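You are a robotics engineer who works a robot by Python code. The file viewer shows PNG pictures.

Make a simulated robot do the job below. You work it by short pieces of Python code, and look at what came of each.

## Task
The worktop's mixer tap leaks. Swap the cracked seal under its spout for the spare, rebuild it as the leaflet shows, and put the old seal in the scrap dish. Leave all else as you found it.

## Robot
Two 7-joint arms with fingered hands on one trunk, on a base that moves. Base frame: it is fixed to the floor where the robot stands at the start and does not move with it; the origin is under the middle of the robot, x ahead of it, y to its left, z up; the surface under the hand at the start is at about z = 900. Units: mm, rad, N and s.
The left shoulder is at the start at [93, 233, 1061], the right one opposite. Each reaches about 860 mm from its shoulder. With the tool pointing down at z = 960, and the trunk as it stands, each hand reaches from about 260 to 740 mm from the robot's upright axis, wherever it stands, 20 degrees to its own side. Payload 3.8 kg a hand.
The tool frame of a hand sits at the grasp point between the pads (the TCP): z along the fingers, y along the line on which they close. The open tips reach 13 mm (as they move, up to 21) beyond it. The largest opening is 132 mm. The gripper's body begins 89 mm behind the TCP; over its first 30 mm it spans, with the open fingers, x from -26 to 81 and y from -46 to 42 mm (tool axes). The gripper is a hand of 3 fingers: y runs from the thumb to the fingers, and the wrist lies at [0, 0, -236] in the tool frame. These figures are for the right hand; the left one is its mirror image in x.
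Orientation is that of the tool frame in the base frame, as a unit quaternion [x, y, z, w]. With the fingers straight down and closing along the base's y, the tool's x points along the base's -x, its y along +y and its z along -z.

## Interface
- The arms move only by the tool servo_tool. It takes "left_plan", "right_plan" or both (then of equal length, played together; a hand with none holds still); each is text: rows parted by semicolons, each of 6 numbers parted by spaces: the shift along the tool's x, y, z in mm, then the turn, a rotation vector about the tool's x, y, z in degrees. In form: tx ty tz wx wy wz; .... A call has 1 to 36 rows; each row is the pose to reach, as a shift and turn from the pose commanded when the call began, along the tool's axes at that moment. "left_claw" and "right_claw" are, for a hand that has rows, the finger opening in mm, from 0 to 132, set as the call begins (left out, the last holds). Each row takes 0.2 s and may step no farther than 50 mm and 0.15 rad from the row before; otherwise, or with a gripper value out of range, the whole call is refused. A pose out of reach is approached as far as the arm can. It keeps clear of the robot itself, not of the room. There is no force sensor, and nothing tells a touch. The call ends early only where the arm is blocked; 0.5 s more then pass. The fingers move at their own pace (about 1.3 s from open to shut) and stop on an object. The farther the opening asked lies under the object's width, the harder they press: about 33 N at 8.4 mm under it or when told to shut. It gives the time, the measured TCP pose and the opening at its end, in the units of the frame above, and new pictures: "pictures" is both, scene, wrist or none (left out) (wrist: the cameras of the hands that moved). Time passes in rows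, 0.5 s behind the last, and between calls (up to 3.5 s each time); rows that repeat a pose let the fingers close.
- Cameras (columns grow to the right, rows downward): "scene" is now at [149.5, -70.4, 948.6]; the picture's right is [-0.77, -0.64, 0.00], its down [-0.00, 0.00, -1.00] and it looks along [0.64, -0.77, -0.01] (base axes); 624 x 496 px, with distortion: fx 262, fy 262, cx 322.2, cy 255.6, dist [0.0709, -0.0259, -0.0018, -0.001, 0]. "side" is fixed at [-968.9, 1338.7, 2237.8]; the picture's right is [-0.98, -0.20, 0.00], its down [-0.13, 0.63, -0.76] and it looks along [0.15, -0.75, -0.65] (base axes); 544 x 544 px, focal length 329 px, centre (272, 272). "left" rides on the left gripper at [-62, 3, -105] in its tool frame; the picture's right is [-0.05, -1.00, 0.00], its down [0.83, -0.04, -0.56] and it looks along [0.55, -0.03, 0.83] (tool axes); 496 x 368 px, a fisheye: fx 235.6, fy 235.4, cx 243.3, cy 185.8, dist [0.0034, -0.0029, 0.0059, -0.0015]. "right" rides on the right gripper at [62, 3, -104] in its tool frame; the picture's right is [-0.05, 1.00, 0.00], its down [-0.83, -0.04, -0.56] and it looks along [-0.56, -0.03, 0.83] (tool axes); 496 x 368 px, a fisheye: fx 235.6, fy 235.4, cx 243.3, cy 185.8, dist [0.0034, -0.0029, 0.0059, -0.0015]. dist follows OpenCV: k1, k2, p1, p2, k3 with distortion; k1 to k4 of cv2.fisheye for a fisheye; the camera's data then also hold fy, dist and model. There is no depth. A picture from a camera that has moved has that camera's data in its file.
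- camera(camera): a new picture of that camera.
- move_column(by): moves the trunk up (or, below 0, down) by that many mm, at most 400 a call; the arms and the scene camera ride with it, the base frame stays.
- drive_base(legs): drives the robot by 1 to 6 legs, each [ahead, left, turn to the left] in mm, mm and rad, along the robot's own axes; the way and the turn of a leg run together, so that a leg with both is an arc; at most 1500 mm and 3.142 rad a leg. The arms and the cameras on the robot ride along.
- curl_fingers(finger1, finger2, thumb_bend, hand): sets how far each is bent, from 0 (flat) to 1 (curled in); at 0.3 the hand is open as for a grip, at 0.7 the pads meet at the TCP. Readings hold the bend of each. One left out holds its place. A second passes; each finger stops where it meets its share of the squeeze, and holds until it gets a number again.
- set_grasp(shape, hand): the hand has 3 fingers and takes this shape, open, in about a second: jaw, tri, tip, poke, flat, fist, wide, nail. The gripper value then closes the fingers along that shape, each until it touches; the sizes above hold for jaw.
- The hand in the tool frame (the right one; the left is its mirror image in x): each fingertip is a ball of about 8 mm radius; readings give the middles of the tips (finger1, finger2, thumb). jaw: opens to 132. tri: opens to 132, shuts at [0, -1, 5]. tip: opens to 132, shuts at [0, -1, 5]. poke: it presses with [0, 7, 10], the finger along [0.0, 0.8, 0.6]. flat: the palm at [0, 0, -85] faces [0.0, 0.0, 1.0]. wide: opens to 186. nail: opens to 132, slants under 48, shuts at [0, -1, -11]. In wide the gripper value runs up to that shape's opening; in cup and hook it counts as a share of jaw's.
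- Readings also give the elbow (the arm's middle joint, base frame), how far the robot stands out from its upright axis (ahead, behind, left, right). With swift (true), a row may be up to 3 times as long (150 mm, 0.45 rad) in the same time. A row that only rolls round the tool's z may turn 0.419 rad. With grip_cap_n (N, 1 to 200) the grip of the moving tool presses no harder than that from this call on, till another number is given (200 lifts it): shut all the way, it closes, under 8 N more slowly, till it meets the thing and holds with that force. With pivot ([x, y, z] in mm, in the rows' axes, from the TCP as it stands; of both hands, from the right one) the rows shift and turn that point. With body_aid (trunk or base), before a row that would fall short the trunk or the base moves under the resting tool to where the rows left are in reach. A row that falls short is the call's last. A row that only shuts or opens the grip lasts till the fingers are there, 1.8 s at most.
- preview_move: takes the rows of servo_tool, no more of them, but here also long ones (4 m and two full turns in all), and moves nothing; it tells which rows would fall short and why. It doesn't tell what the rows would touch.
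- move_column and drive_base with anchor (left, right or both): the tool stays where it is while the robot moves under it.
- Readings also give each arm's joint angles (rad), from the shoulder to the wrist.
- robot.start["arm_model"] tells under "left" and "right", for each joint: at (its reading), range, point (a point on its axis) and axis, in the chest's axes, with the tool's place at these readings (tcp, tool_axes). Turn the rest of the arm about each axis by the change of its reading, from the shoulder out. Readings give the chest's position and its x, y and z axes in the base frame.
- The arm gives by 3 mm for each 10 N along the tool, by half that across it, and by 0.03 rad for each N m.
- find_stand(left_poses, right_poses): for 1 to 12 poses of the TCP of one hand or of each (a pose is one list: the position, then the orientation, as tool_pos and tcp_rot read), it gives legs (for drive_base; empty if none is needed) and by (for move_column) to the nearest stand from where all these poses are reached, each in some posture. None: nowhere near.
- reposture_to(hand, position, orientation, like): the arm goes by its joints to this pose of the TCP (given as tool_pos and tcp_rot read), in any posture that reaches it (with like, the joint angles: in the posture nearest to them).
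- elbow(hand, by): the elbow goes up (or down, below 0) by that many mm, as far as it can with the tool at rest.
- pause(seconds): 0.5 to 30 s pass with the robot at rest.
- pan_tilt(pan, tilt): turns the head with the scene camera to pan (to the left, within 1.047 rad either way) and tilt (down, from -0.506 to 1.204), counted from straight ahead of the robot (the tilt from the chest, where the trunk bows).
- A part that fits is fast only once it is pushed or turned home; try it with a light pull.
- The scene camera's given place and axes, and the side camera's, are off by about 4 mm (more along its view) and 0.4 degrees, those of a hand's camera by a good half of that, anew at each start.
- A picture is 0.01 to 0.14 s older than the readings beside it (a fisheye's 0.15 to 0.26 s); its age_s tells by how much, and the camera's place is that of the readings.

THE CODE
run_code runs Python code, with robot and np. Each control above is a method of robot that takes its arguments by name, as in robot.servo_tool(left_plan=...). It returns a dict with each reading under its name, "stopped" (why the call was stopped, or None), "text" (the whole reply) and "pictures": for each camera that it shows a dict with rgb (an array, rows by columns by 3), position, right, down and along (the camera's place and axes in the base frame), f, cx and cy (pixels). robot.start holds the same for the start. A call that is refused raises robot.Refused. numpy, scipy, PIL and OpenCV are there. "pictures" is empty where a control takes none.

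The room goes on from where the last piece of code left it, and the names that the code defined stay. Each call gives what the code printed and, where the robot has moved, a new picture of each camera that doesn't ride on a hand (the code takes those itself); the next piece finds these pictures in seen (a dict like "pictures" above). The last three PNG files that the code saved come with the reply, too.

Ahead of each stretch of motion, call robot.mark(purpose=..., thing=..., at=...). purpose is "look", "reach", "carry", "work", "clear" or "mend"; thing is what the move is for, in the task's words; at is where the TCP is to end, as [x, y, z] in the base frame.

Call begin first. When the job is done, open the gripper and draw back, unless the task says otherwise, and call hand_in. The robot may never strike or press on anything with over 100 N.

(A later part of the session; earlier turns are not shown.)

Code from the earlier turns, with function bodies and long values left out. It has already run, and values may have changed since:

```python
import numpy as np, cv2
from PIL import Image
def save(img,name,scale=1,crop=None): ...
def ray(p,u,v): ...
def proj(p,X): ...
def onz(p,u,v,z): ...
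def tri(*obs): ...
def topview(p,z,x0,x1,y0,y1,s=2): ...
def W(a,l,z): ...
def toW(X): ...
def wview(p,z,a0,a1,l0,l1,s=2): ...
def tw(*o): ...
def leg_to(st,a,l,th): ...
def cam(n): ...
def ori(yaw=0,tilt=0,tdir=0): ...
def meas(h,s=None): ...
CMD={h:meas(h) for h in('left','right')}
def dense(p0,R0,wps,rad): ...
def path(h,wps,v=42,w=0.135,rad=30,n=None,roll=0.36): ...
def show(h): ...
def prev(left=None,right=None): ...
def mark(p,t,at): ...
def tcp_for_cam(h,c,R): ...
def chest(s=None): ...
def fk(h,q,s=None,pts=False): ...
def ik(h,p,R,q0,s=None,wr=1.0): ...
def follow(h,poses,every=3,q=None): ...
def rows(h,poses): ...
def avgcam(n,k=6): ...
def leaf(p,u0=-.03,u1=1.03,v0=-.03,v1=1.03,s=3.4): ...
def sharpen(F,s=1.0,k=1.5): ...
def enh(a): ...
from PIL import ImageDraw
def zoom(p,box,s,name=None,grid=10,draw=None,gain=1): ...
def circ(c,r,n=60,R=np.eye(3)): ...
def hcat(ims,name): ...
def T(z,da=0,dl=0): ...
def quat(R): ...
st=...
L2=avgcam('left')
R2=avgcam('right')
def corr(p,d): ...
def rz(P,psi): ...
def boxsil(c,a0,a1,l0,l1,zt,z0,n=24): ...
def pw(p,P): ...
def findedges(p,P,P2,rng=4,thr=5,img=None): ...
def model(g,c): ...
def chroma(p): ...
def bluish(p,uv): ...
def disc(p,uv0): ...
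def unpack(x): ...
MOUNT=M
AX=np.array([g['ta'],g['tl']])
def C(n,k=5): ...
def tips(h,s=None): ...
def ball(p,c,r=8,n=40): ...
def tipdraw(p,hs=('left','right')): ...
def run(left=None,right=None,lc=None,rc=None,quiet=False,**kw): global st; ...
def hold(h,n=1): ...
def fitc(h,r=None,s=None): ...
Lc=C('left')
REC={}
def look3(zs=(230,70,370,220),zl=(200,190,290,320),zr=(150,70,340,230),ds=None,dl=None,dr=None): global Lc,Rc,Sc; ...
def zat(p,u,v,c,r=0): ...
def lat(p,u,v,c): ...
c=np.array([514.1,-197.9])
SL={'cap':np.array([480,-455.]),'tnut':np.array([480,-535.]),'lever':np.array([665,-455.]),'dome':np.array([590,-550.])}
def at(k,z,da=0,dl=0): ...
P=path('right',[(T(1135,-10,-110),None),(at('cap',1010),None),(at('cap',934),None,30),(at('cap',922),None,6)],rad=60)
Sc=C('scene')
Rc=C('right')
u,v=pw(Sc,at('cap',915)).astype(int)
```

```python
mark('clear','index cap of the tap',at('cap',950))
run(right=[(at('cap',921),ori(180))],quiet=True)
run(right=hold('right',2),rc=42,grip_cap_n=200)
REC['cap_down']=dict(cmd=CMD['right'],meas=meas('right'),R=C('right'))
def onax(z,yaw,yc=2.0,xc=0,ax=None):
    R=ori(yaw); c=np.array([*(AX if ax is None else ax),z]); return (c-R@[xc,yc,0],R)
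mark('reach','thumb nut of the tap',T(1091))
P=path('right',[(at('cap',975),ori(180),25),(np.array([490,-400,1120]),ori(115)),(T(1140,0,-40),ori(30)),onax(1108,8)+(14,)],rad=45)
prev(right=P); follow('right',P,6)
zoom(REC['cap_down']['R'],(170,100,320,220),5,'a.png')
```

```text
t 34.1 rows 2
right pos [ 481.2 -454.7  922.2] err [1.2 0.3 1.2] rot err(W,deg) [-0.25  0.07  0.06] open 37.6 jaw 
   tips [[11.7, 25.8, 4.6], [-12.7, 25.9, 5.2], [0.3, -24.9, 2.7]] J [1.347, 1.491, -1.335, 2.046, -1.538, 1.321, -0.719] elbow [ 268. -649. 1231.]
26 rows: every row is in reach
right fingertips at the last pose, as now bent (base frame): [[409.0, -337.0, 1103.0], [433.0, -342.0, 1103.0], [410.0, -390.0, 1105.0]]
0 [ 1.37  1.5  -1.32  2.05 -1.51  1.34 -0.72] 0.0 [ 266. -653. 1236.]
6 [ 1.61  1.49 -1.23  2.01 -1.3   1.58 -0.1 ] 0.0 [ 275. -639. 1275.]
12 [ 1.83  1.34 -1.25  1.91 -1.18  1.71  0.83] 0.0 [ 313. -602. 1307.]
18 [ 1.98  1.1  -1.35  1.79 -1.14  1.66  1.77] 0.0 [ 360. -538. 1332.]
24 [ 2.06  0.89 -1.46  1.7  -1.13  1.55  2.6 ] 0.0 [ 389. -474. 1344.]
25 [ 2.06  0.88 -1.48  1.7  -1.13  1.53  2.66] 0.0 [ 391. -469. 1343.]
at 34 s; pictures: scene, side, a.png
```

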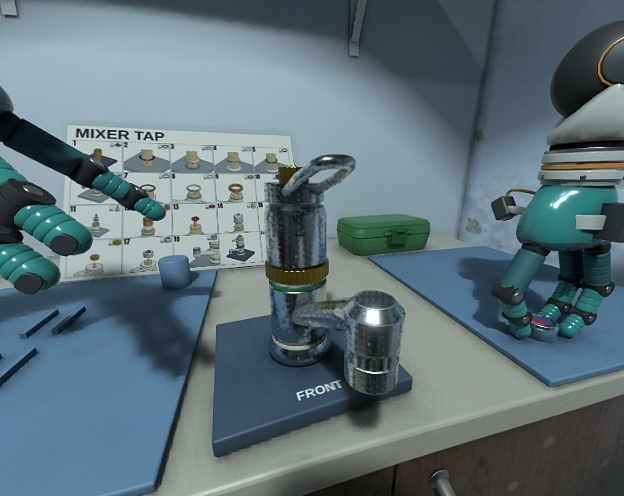

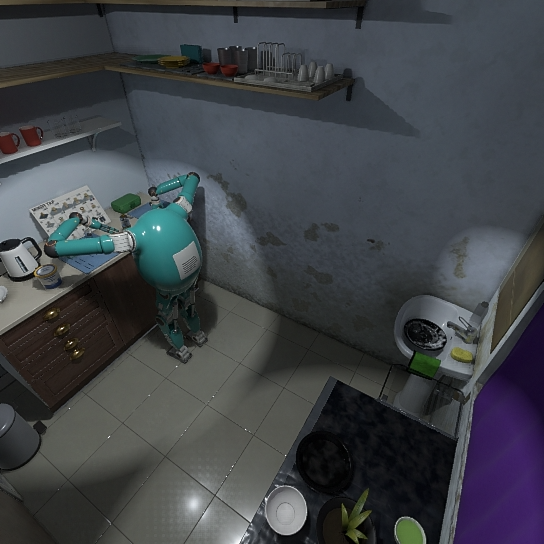

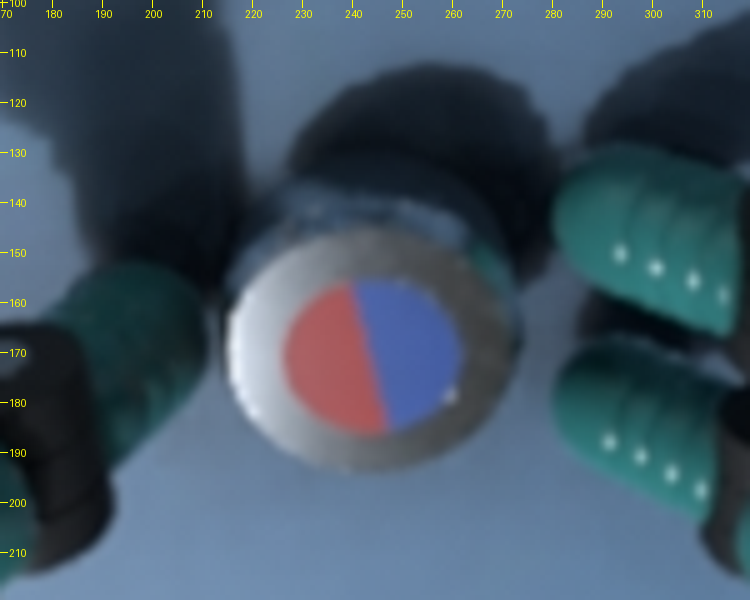

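```python
run(right=P,rc=45)
look3(zs=(230,110,370,220),ds=tipdraw(corr(cam('scene'),MOUNT['scene'])),dr=[(circ(T(1087.5),12.2),'yellow'),(circ(T(1075.5),24.7),'yellow')])
```

```text
t 39.8 rows 26
right pos [ 516.5 -198.3 1108.1] err [ 0.3 -0.3  0.1] rot err(W,deg) [ 0.03 -0.11  0.05] open 44.8 jaw 
   tips [[11.1, 30.2, 5.5], [-12.6, 30.2, 6.4], [0.7, -32.3, 4.1]] J [2.061, 0.883, -1.461, 1.707, -1.133, 1.543, 2.665] elbow [ 392. -469. 1340.]
at 40 s; pictures: scene, side, a.png, b.png
```

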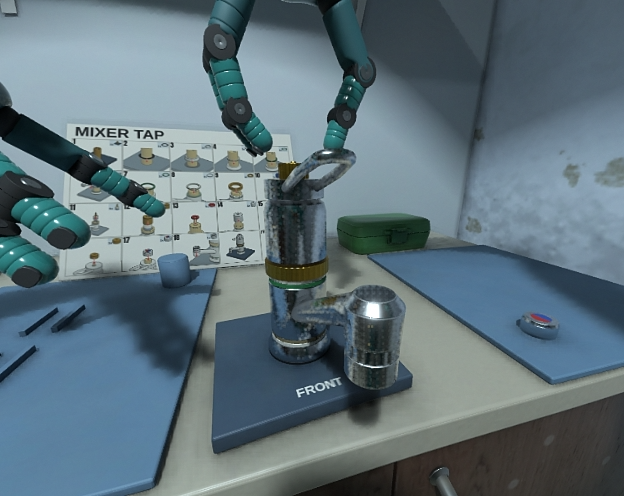

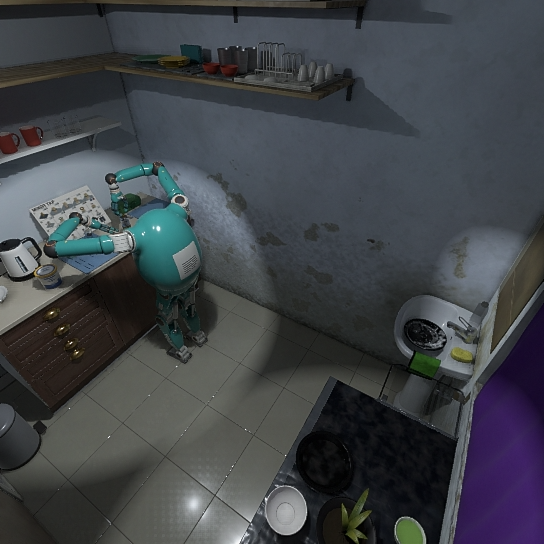

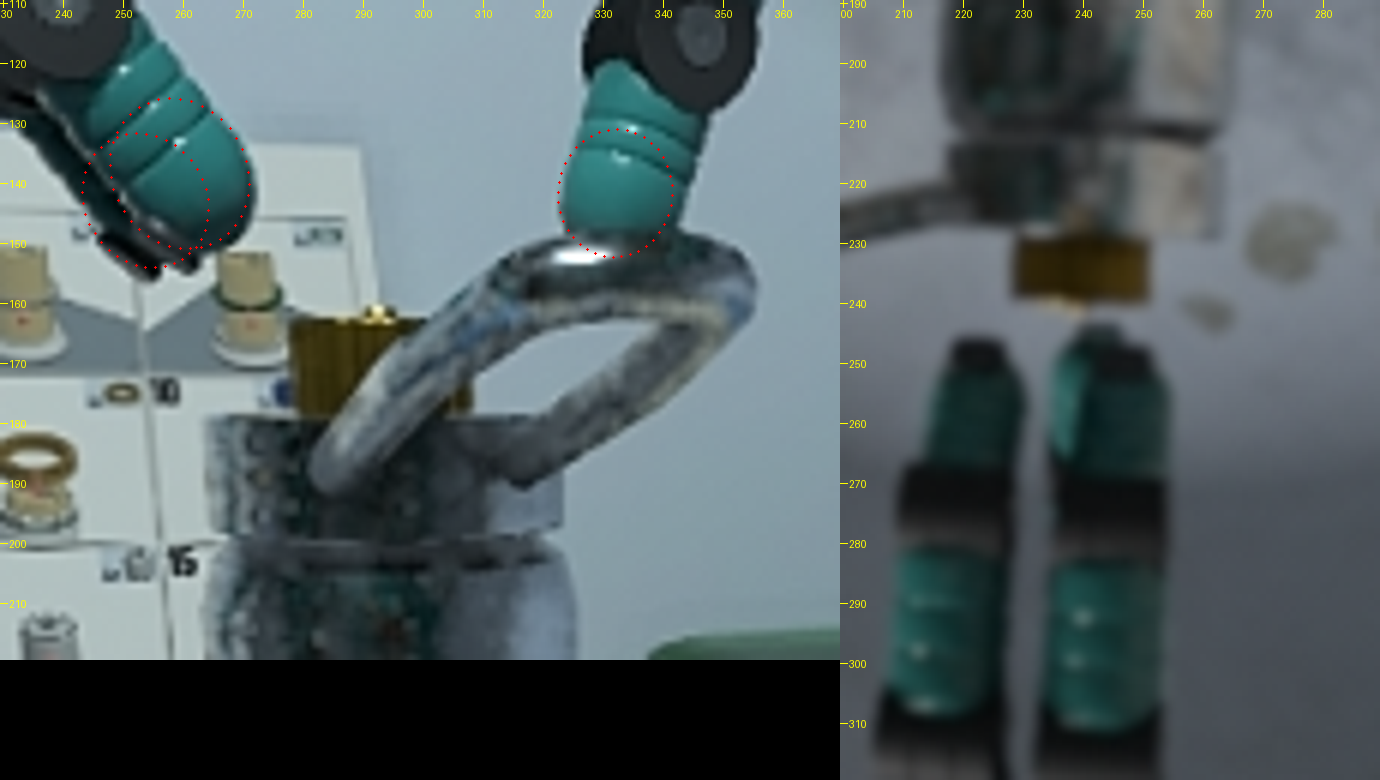

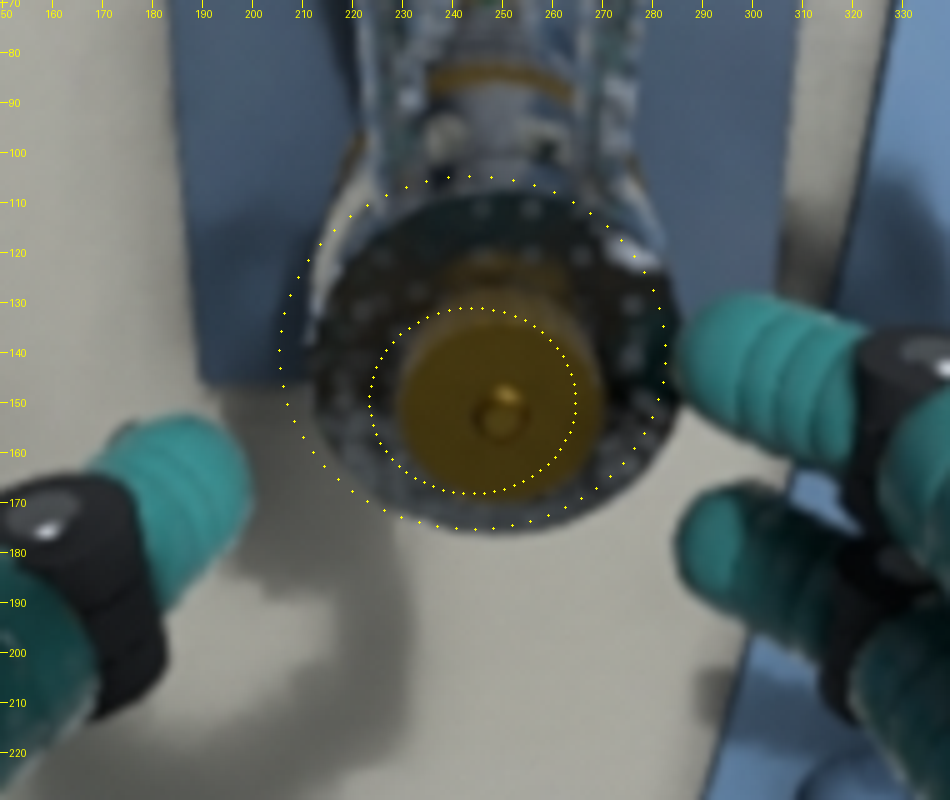

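```python
KEEP={'B':(Rc,Sc,Lc,dict(st))}
AX=np.array([516.2,-194.5])
run(right=path('right',[onax(1090.8,8)],v=9),rc=40,quiet=True)
mark('work','thumb nut of the tap',T(1091))
run(right=hold('right',4),rc=0)
print(fitc('right'))
look3(zs=(230,110,370,220),dr=[(circ(T(1087.5),12.2),'yellow'),(circ(T(1075.5),24.7),'yellow')])
```

```text
t 43.0 rows 4
right pos [ 516.  -197.1 1091.3] err [-0.5 -0.7  0.5] rot err(W,deg) [ 0.03 -0.11 -0.06] open 18.4 jaw 
   tips [[12.1, 14.4, 3.6], [-11.9, 18.4, 4.4], [-0.4, -14.0, 2.9]] J [2.037, 0.878, -1.473, 1.728, -1.157, 1.511, 2.679] elbow [ 399. -471. 1334.]
(array([ 517.5 , -193.23]), 9.74)
at 43 s; pictures: scene, side, a.png, b.png
```

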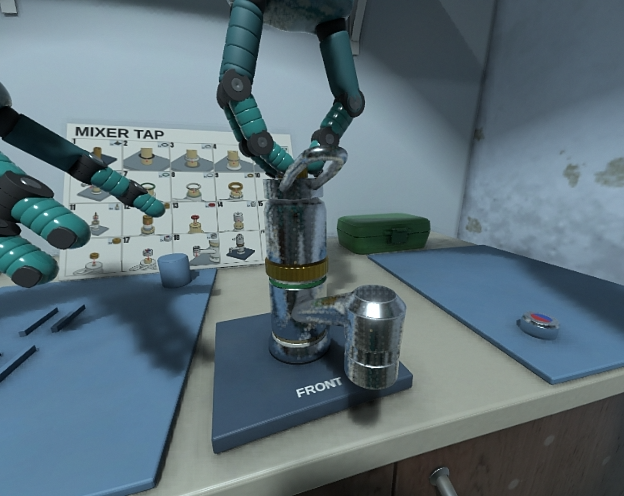

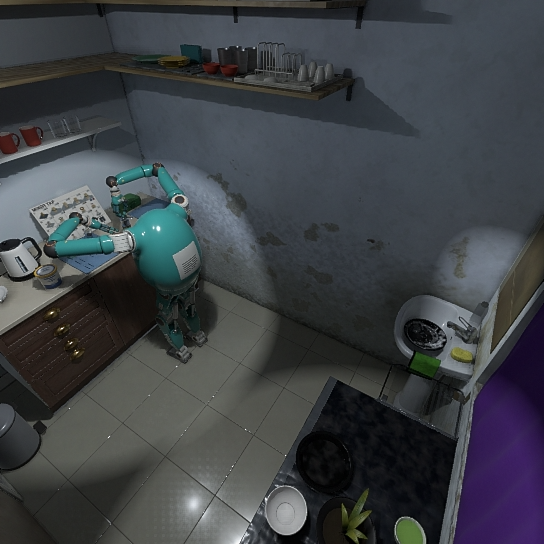

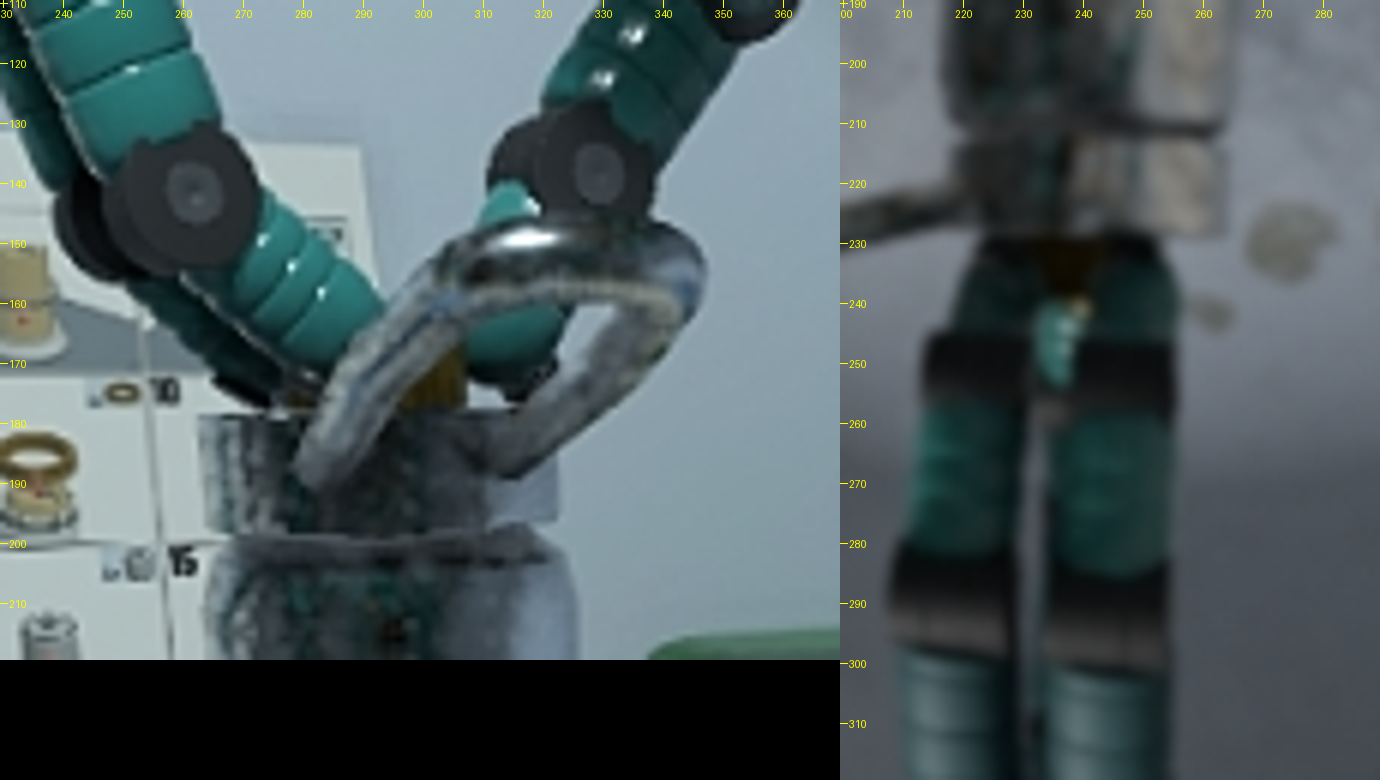

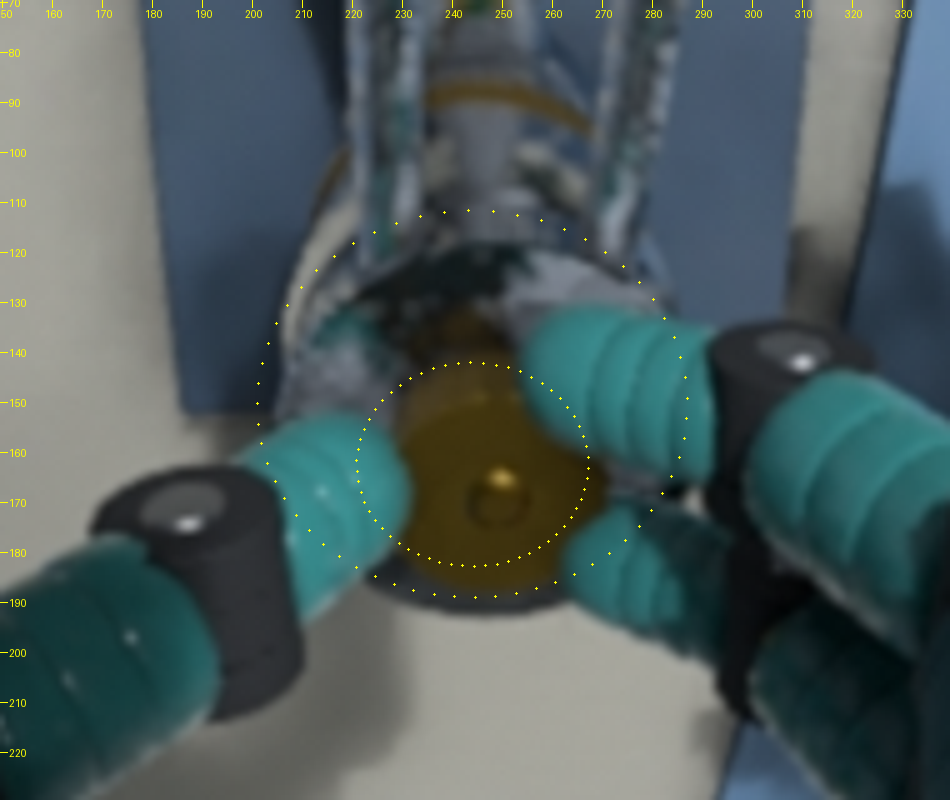

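```python
AX=np.array([516.5,-194.6])
def turn(y0,y1,z0,z1,yc=2.0,xc=0,step=8.0,ax=None):
    n=int(np.ceil(abs(y1-y0)/step))+1; t=np.arange(1,n+1)/n*(n); tot=n-1
    s=np.where(t<1.01,t*t/2,np.where(t>tot,tot-(n-t)**2/2,t-.5))/tot
    return [onax(z0+(z1-z0)*k,y0+(y1-y0)*k,yc,xc,ax) for k in s]
R_a=Rc
run(right=[onax(1089.8,8)]+turn(8,180,1089.8,1090.3))
print(fitc('right'))
look3(zs=(230,110,370,220),dr=[(circ(T(1087.5),12.2),'yellow'),(circ(T(1075.5),24.7),'yellow')])
```

```text
t 48.2 rows 24
right pos [ 515.7 -192.5 1090.3] err [-0.8  0.1  0. ] rot err(W,deg) [ 0.04 -0.23  0.19] open 17.8 jaw 
   tips [[12.1, 14.4, 3.6], [-12.0, 15.8, 4.1], [-0.4, -14.9, 2.6]] J [1.822, 0.813, -1.178, 1.714, -1.316, 1.709, -0.257] elbow [ 413. -470. 1278.]
(array([ 515., -195.]), 9.44)
at 48 s; pictures: scene, side, a.png, b.png
```

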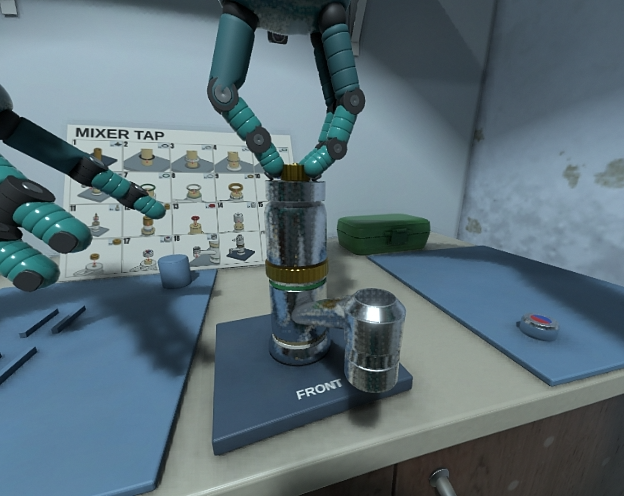

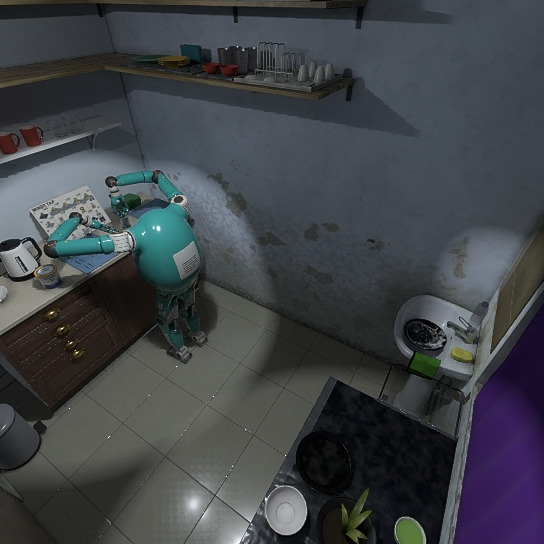

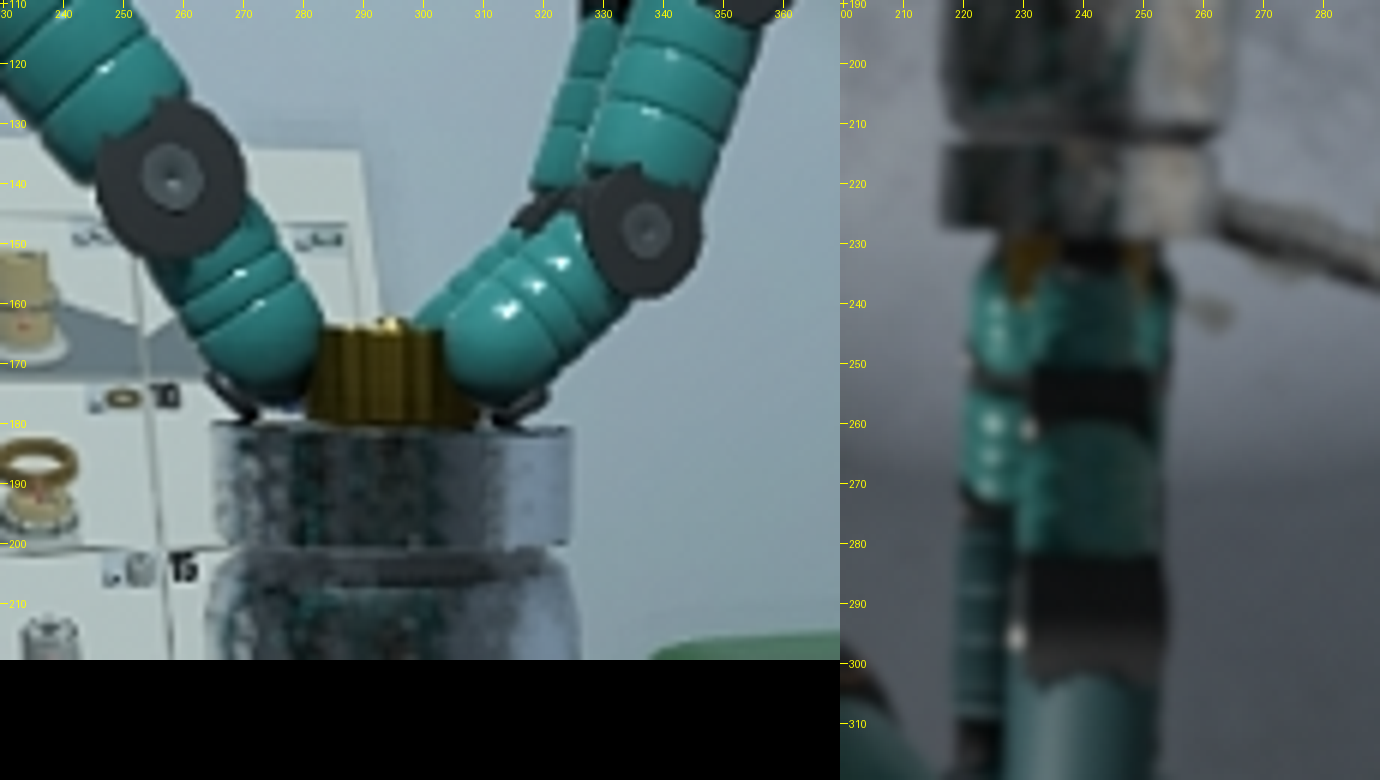

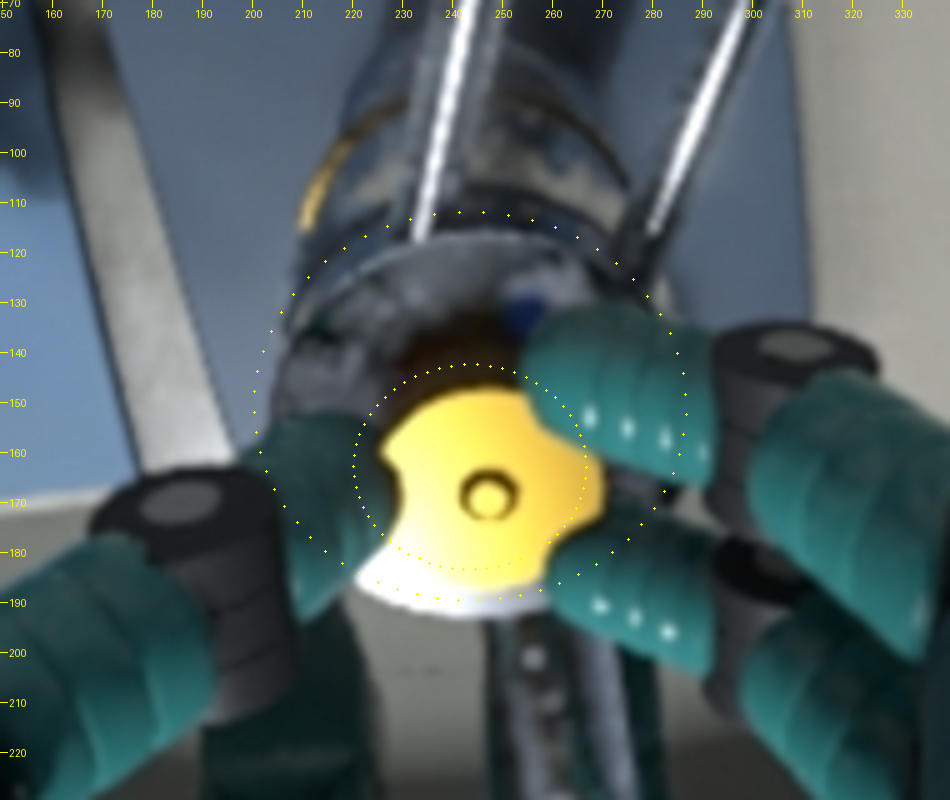

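```python
P=turn(180,330,1090.3,1092.0)
prev(right=P)
run(right=P)
print(fitc('right'))
look3(zs=(230,110,370,220),dr=[(circ(T(1087.5),12.2),'yellow'),(circ(T(1075.5),24.7),'yellow')])
```

```text
20 rows: every row is in reach
right fingertips at the last pose, as now bent (base frame): [[418.0, -345.0, 1088.0], [435.0, -362.0, 1088.0], [404.0, -373.0, 1089.0]]
t 52.5 rows 20
right pos [ 517.1 -196.6 1091.1] err [ 1.6 -0.3 -0.9] rot err(W,deg) [ 0.1  -0.12  0.03] open 17.3 jaw 
   tips [[12.1, 14.4, 3.6], [-11.7, 14.3, 3.6], [-0.4, -14.9, 2.6]] J [1.735, 0.787, -1.051, 1.721, -1.377, 1.803, -2.848] elbow [ 421. -467. 1252.]
(array([ 517.95, -194.64]), 9.05)
at 52 s; pictures: scene, side, a.png, b.png
```

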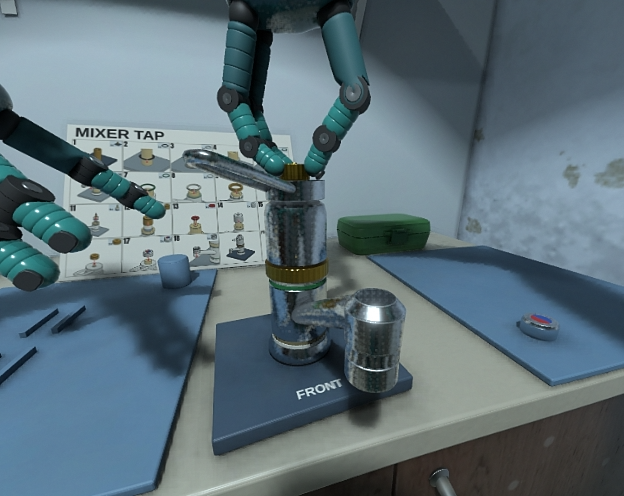

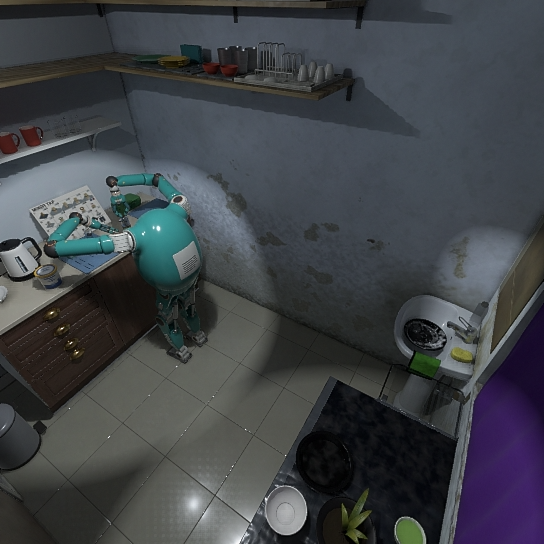

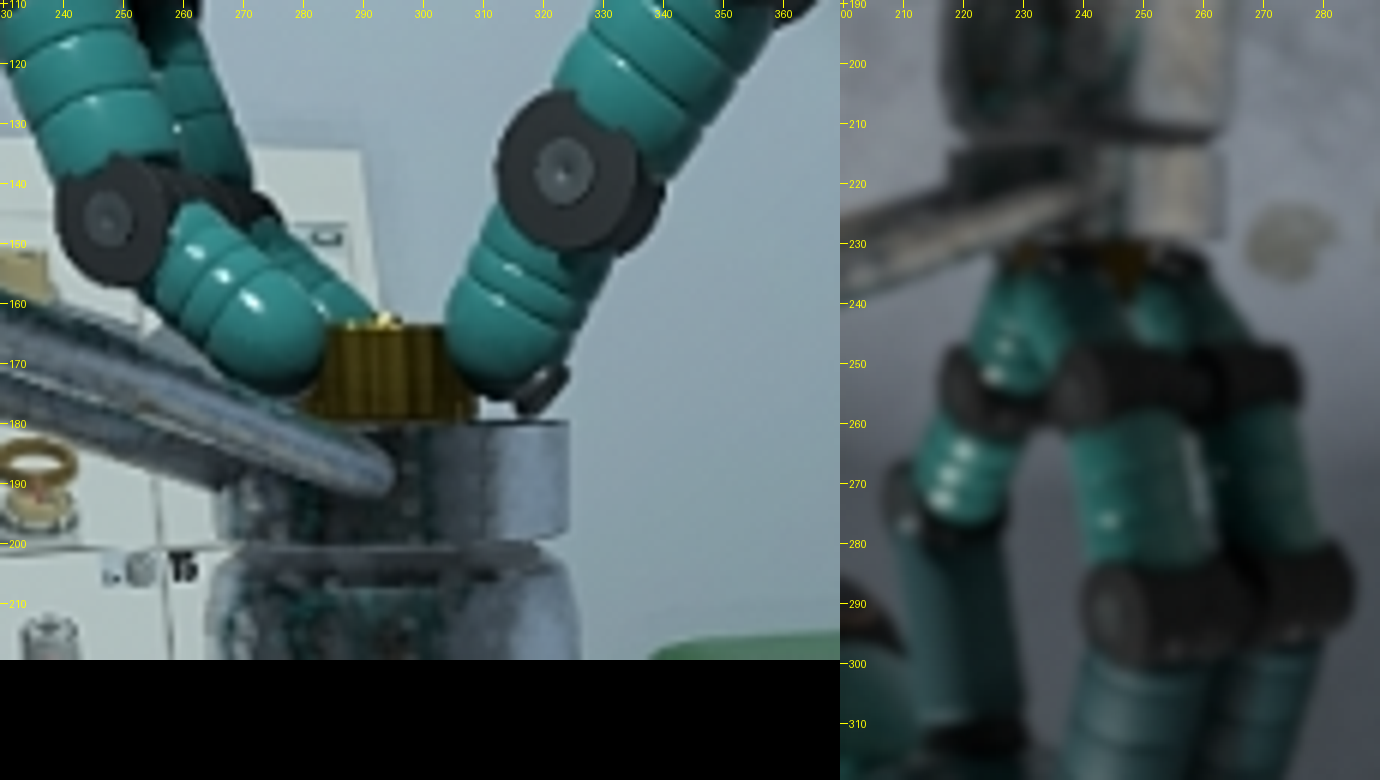

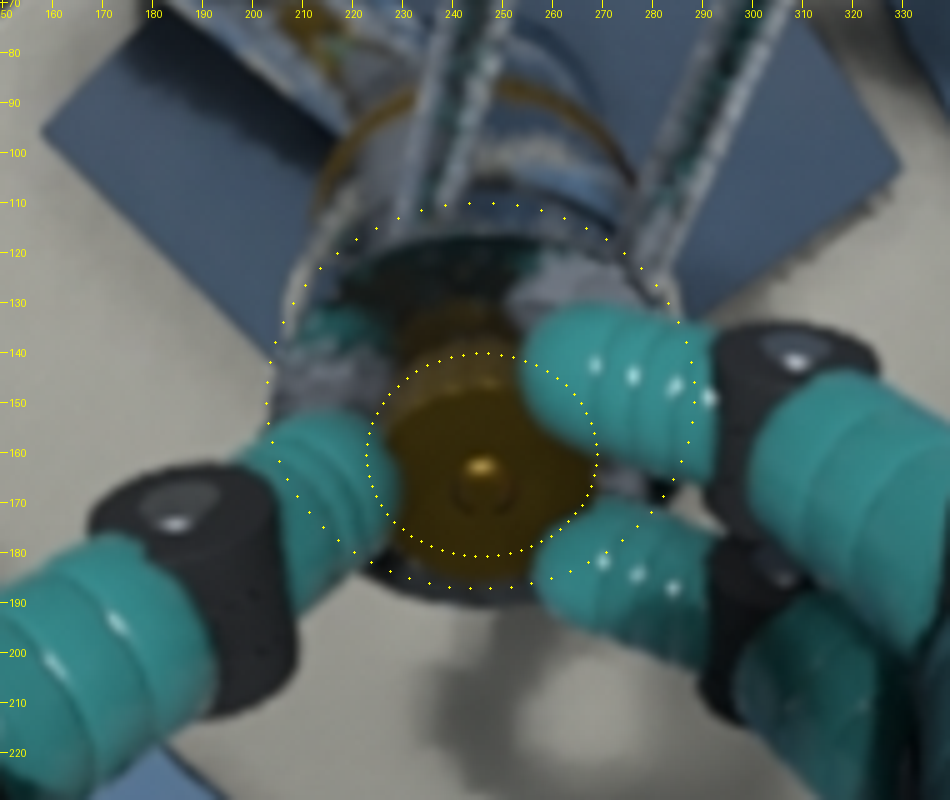

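```python
run(right=path('right',[onax(1098,330)],v=2.5))
look3(zs=(230,110,370,220),zr=None)
```

```text
t 53.7 rows 4
right pos [ 518.3 -191.7 1098.7] err [2.8 4.7 0.7] rot err(W,deg) [ 0.43 -0.38 -0.23] open 10.5 jaw 
   tips [[12.0, 7.5, 1.5], [-11.5, 7.2, 2.2], [0.0, 5.7, -7.1]] J [1.747, 0.782, -1.044, 1.707, -1.372, 1.808, -2.85] elbow [ 423. -467. 1259.]
at 55 s; pictures: scene, side, a.png
```

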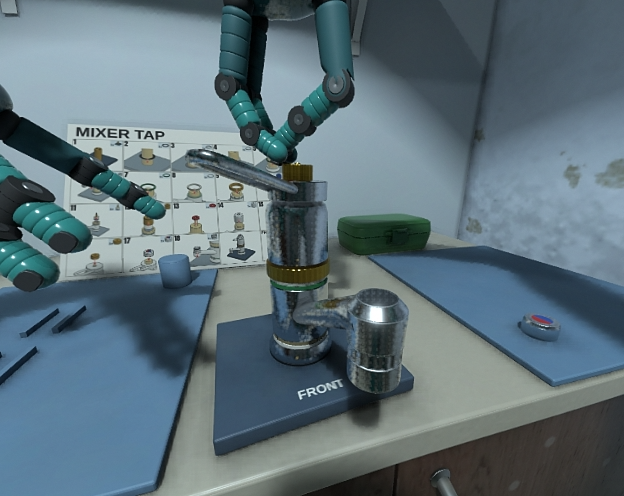

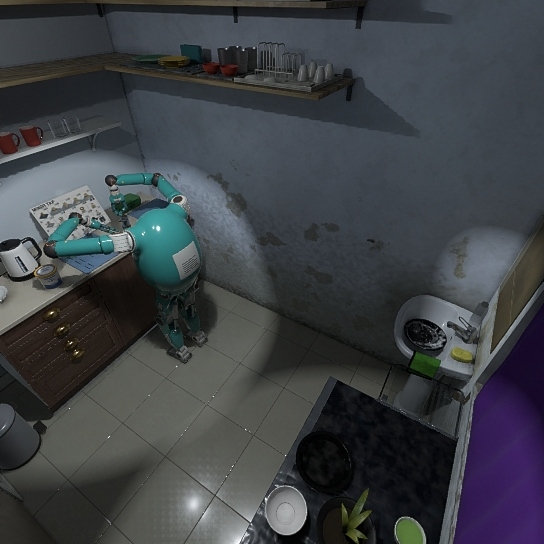

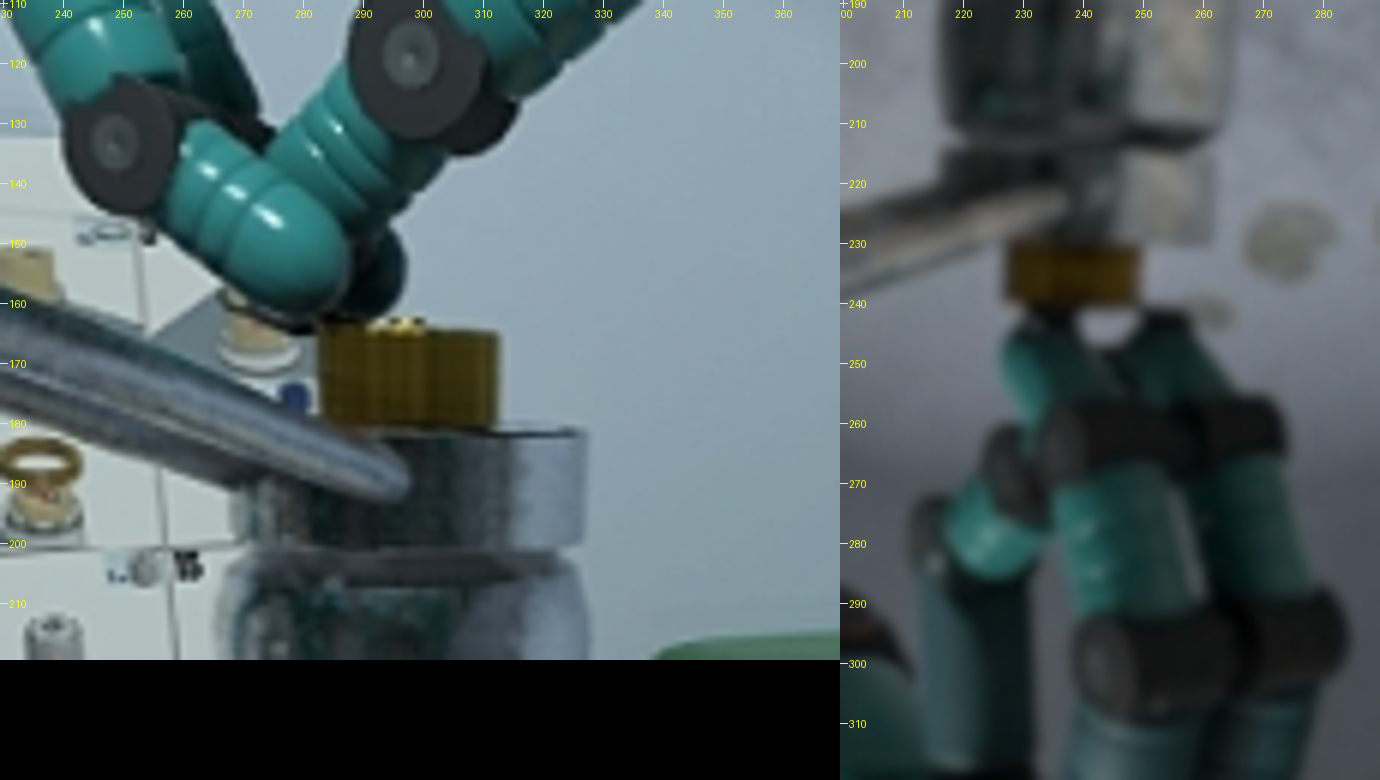

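```python
mark('mend','thumb nut of the tap',T(1104))
run(right=[onax(1102,330),onax(1106,330),onax(1106,330)],rc=42)
Sn=C('scene',10);Ln=C('left',10)
def unwrap(p,z0,z1,w=32,s=12,c=None,rad=0):
    """picture resampled on the upright plane through the axis that faces the camera"""
    c=AX if c is None else c; o=toW(p['position']); d=np.array(c)-o[:2]; d/=np.linalg.norm(d); e=np.array([d[1],-d[0]])
    Z,U=np.meshgrid(np.arange(z1,z0,-1/s),np.arange(-w,w,1/s),indexing='ij')
    P=np.concatenate([np.array(c)-d*rad+U[...,None]*e,Z[...,None]],-1); uv=pw(p,P).astype(np.float32)
    im=Image.fromarray(cv2.remap(p['rgb'],uv[...,0],uv[...,1],cv2.INTER_CUBIC)); dr=ImageDraw.Draw(im)
    for z in range(int(z0)+1,int(z1)+1):
        y=(z1-z)*s; dr.line([(0,y),(10 if z%5==0 else 4,y)],fill='yellow'); dr.line([(im.width-(10 if z%5==0 else 4),y),(im.width,y)],fill='yellow')
        if z%5==0: dr.text((12,y-5),str(z),fill='yellow')
    for u in range(-int(w),int(w)+1):
        x=(u+w)*s; dr.line([(x,0),(x,12 if u%5==0 else 4)],fill='yellow')
        if u%10==0: dr.text((x-6,13),str(u),fill='yellow')
    return im
hcat([unwrap(KEEP['B'][1],1050,1100),unwrap(Sn,1050,1100)],'a.png')
hcat([unwrap(KEEP['B'][2],1050,1100),unwrap(Ln,1050,1100)],'b.png')
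```

```text
t 55.8 rows 3
right pos [ 517.1 -197.3 1105.7] err [ 1.6 -0.9 -0.3] rot err(W,deg) [ 0.11 -0.01 -0.23] open 41.5 jaw 
   tips [[12.1, 27.7, 4.5], [-11.4, 28.7, 5.3], [0.1, -29.6, 4.1]] J [1.758, 0.785, -1.038, 1.698, -1.36, 1.826, -2.854] elbow [ 417. -468. 1260.]
at 56 s; pictures: scene, side, a.png, b.png
```

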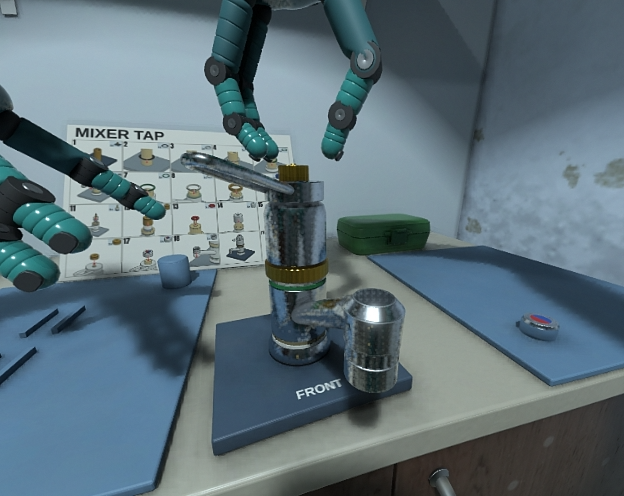

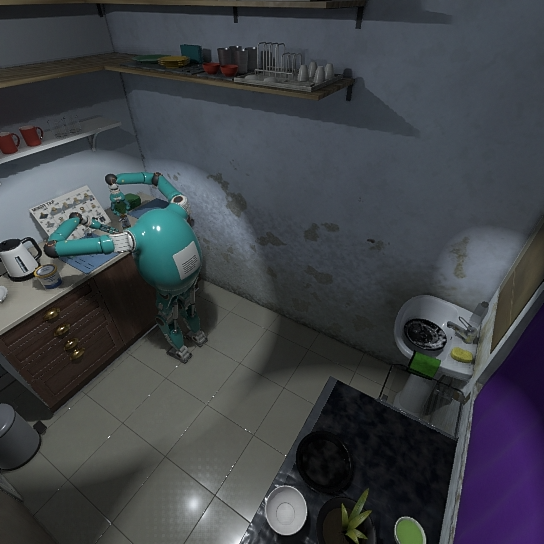

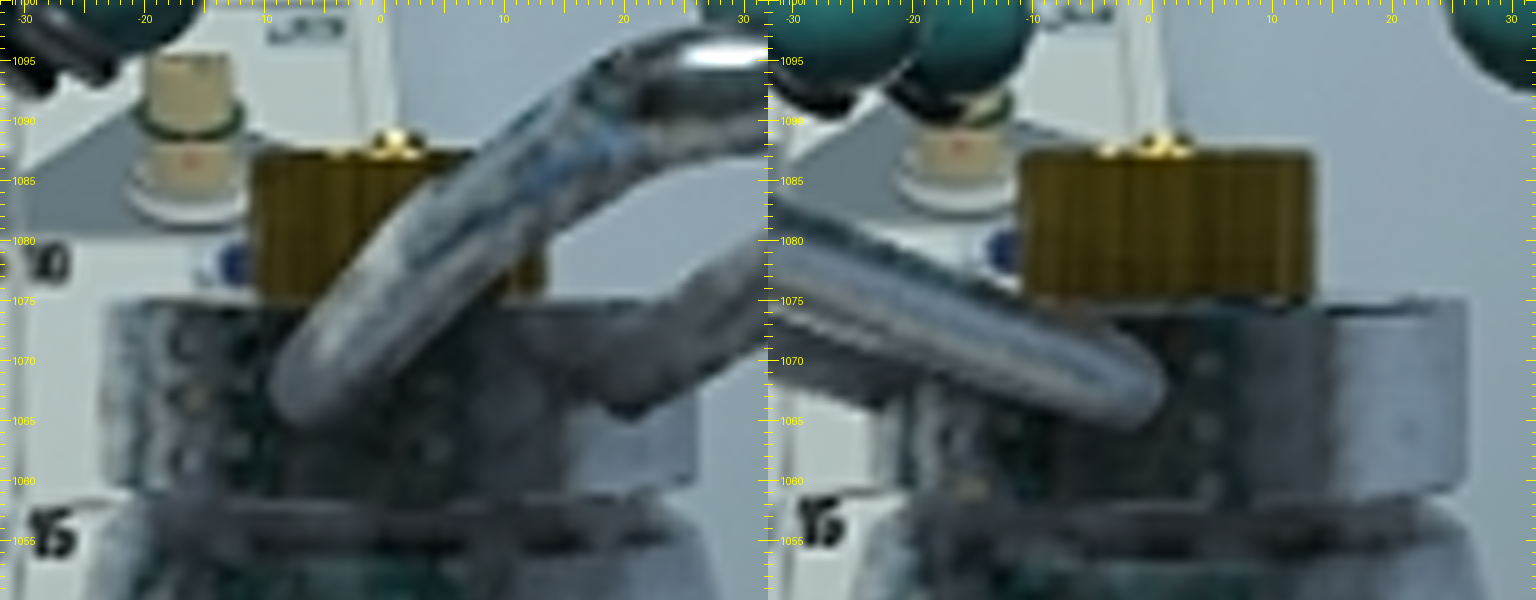

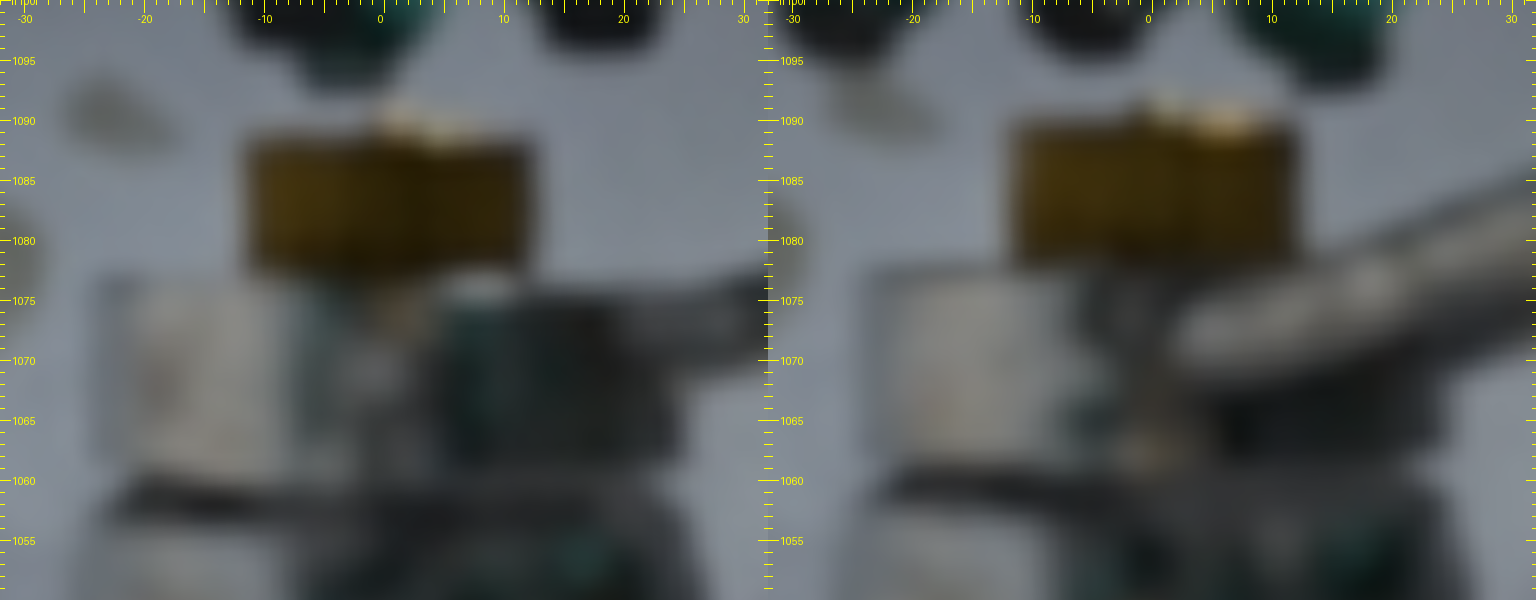

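```python
Rn=C('right')
def leverpts(phi,c=None,z0=1067.5,L=90,w=13.0,slope=0.36,r0=20):
    c=AX if c is None else c; t=np.radians(phi); e=np.array([np.cos(t),np.sin(t)]); n=np.array([-e[1],e[0]]); out=[]
    for s in np.linspace(r0,L-w,15): out+= [(s,w),(s,-w)]
    for k in np.linspace(-np.pi/2,np.pi/2,12): out.append((L-w+w*np.cos(k),w*np.sin(k)))
    return np.array([[*(c+e*s+n*y),z0+slope*(s-r0)] for s,y in out])
d=[(leverpts(132),'red')]
hcat([zoom(Sn,(170,120,340,230),5,draw=d),zoom(Ln,(130,180,290,290),5,draw=d)],'a.png')
d0=[(leverpts(185),'red')]
hcat([zoom(Rn,(170,0,340,200),4,draw=d),zoom(corr(R2,MOUNT['right']),(200,70,290,210),5,draw=d0),zoom(corr(L2,MOUNT['left']),(150,190,280,260),5,draw=d0)],'b.png')
```

```text
at 56 s; pictures: a.png, b.png
```

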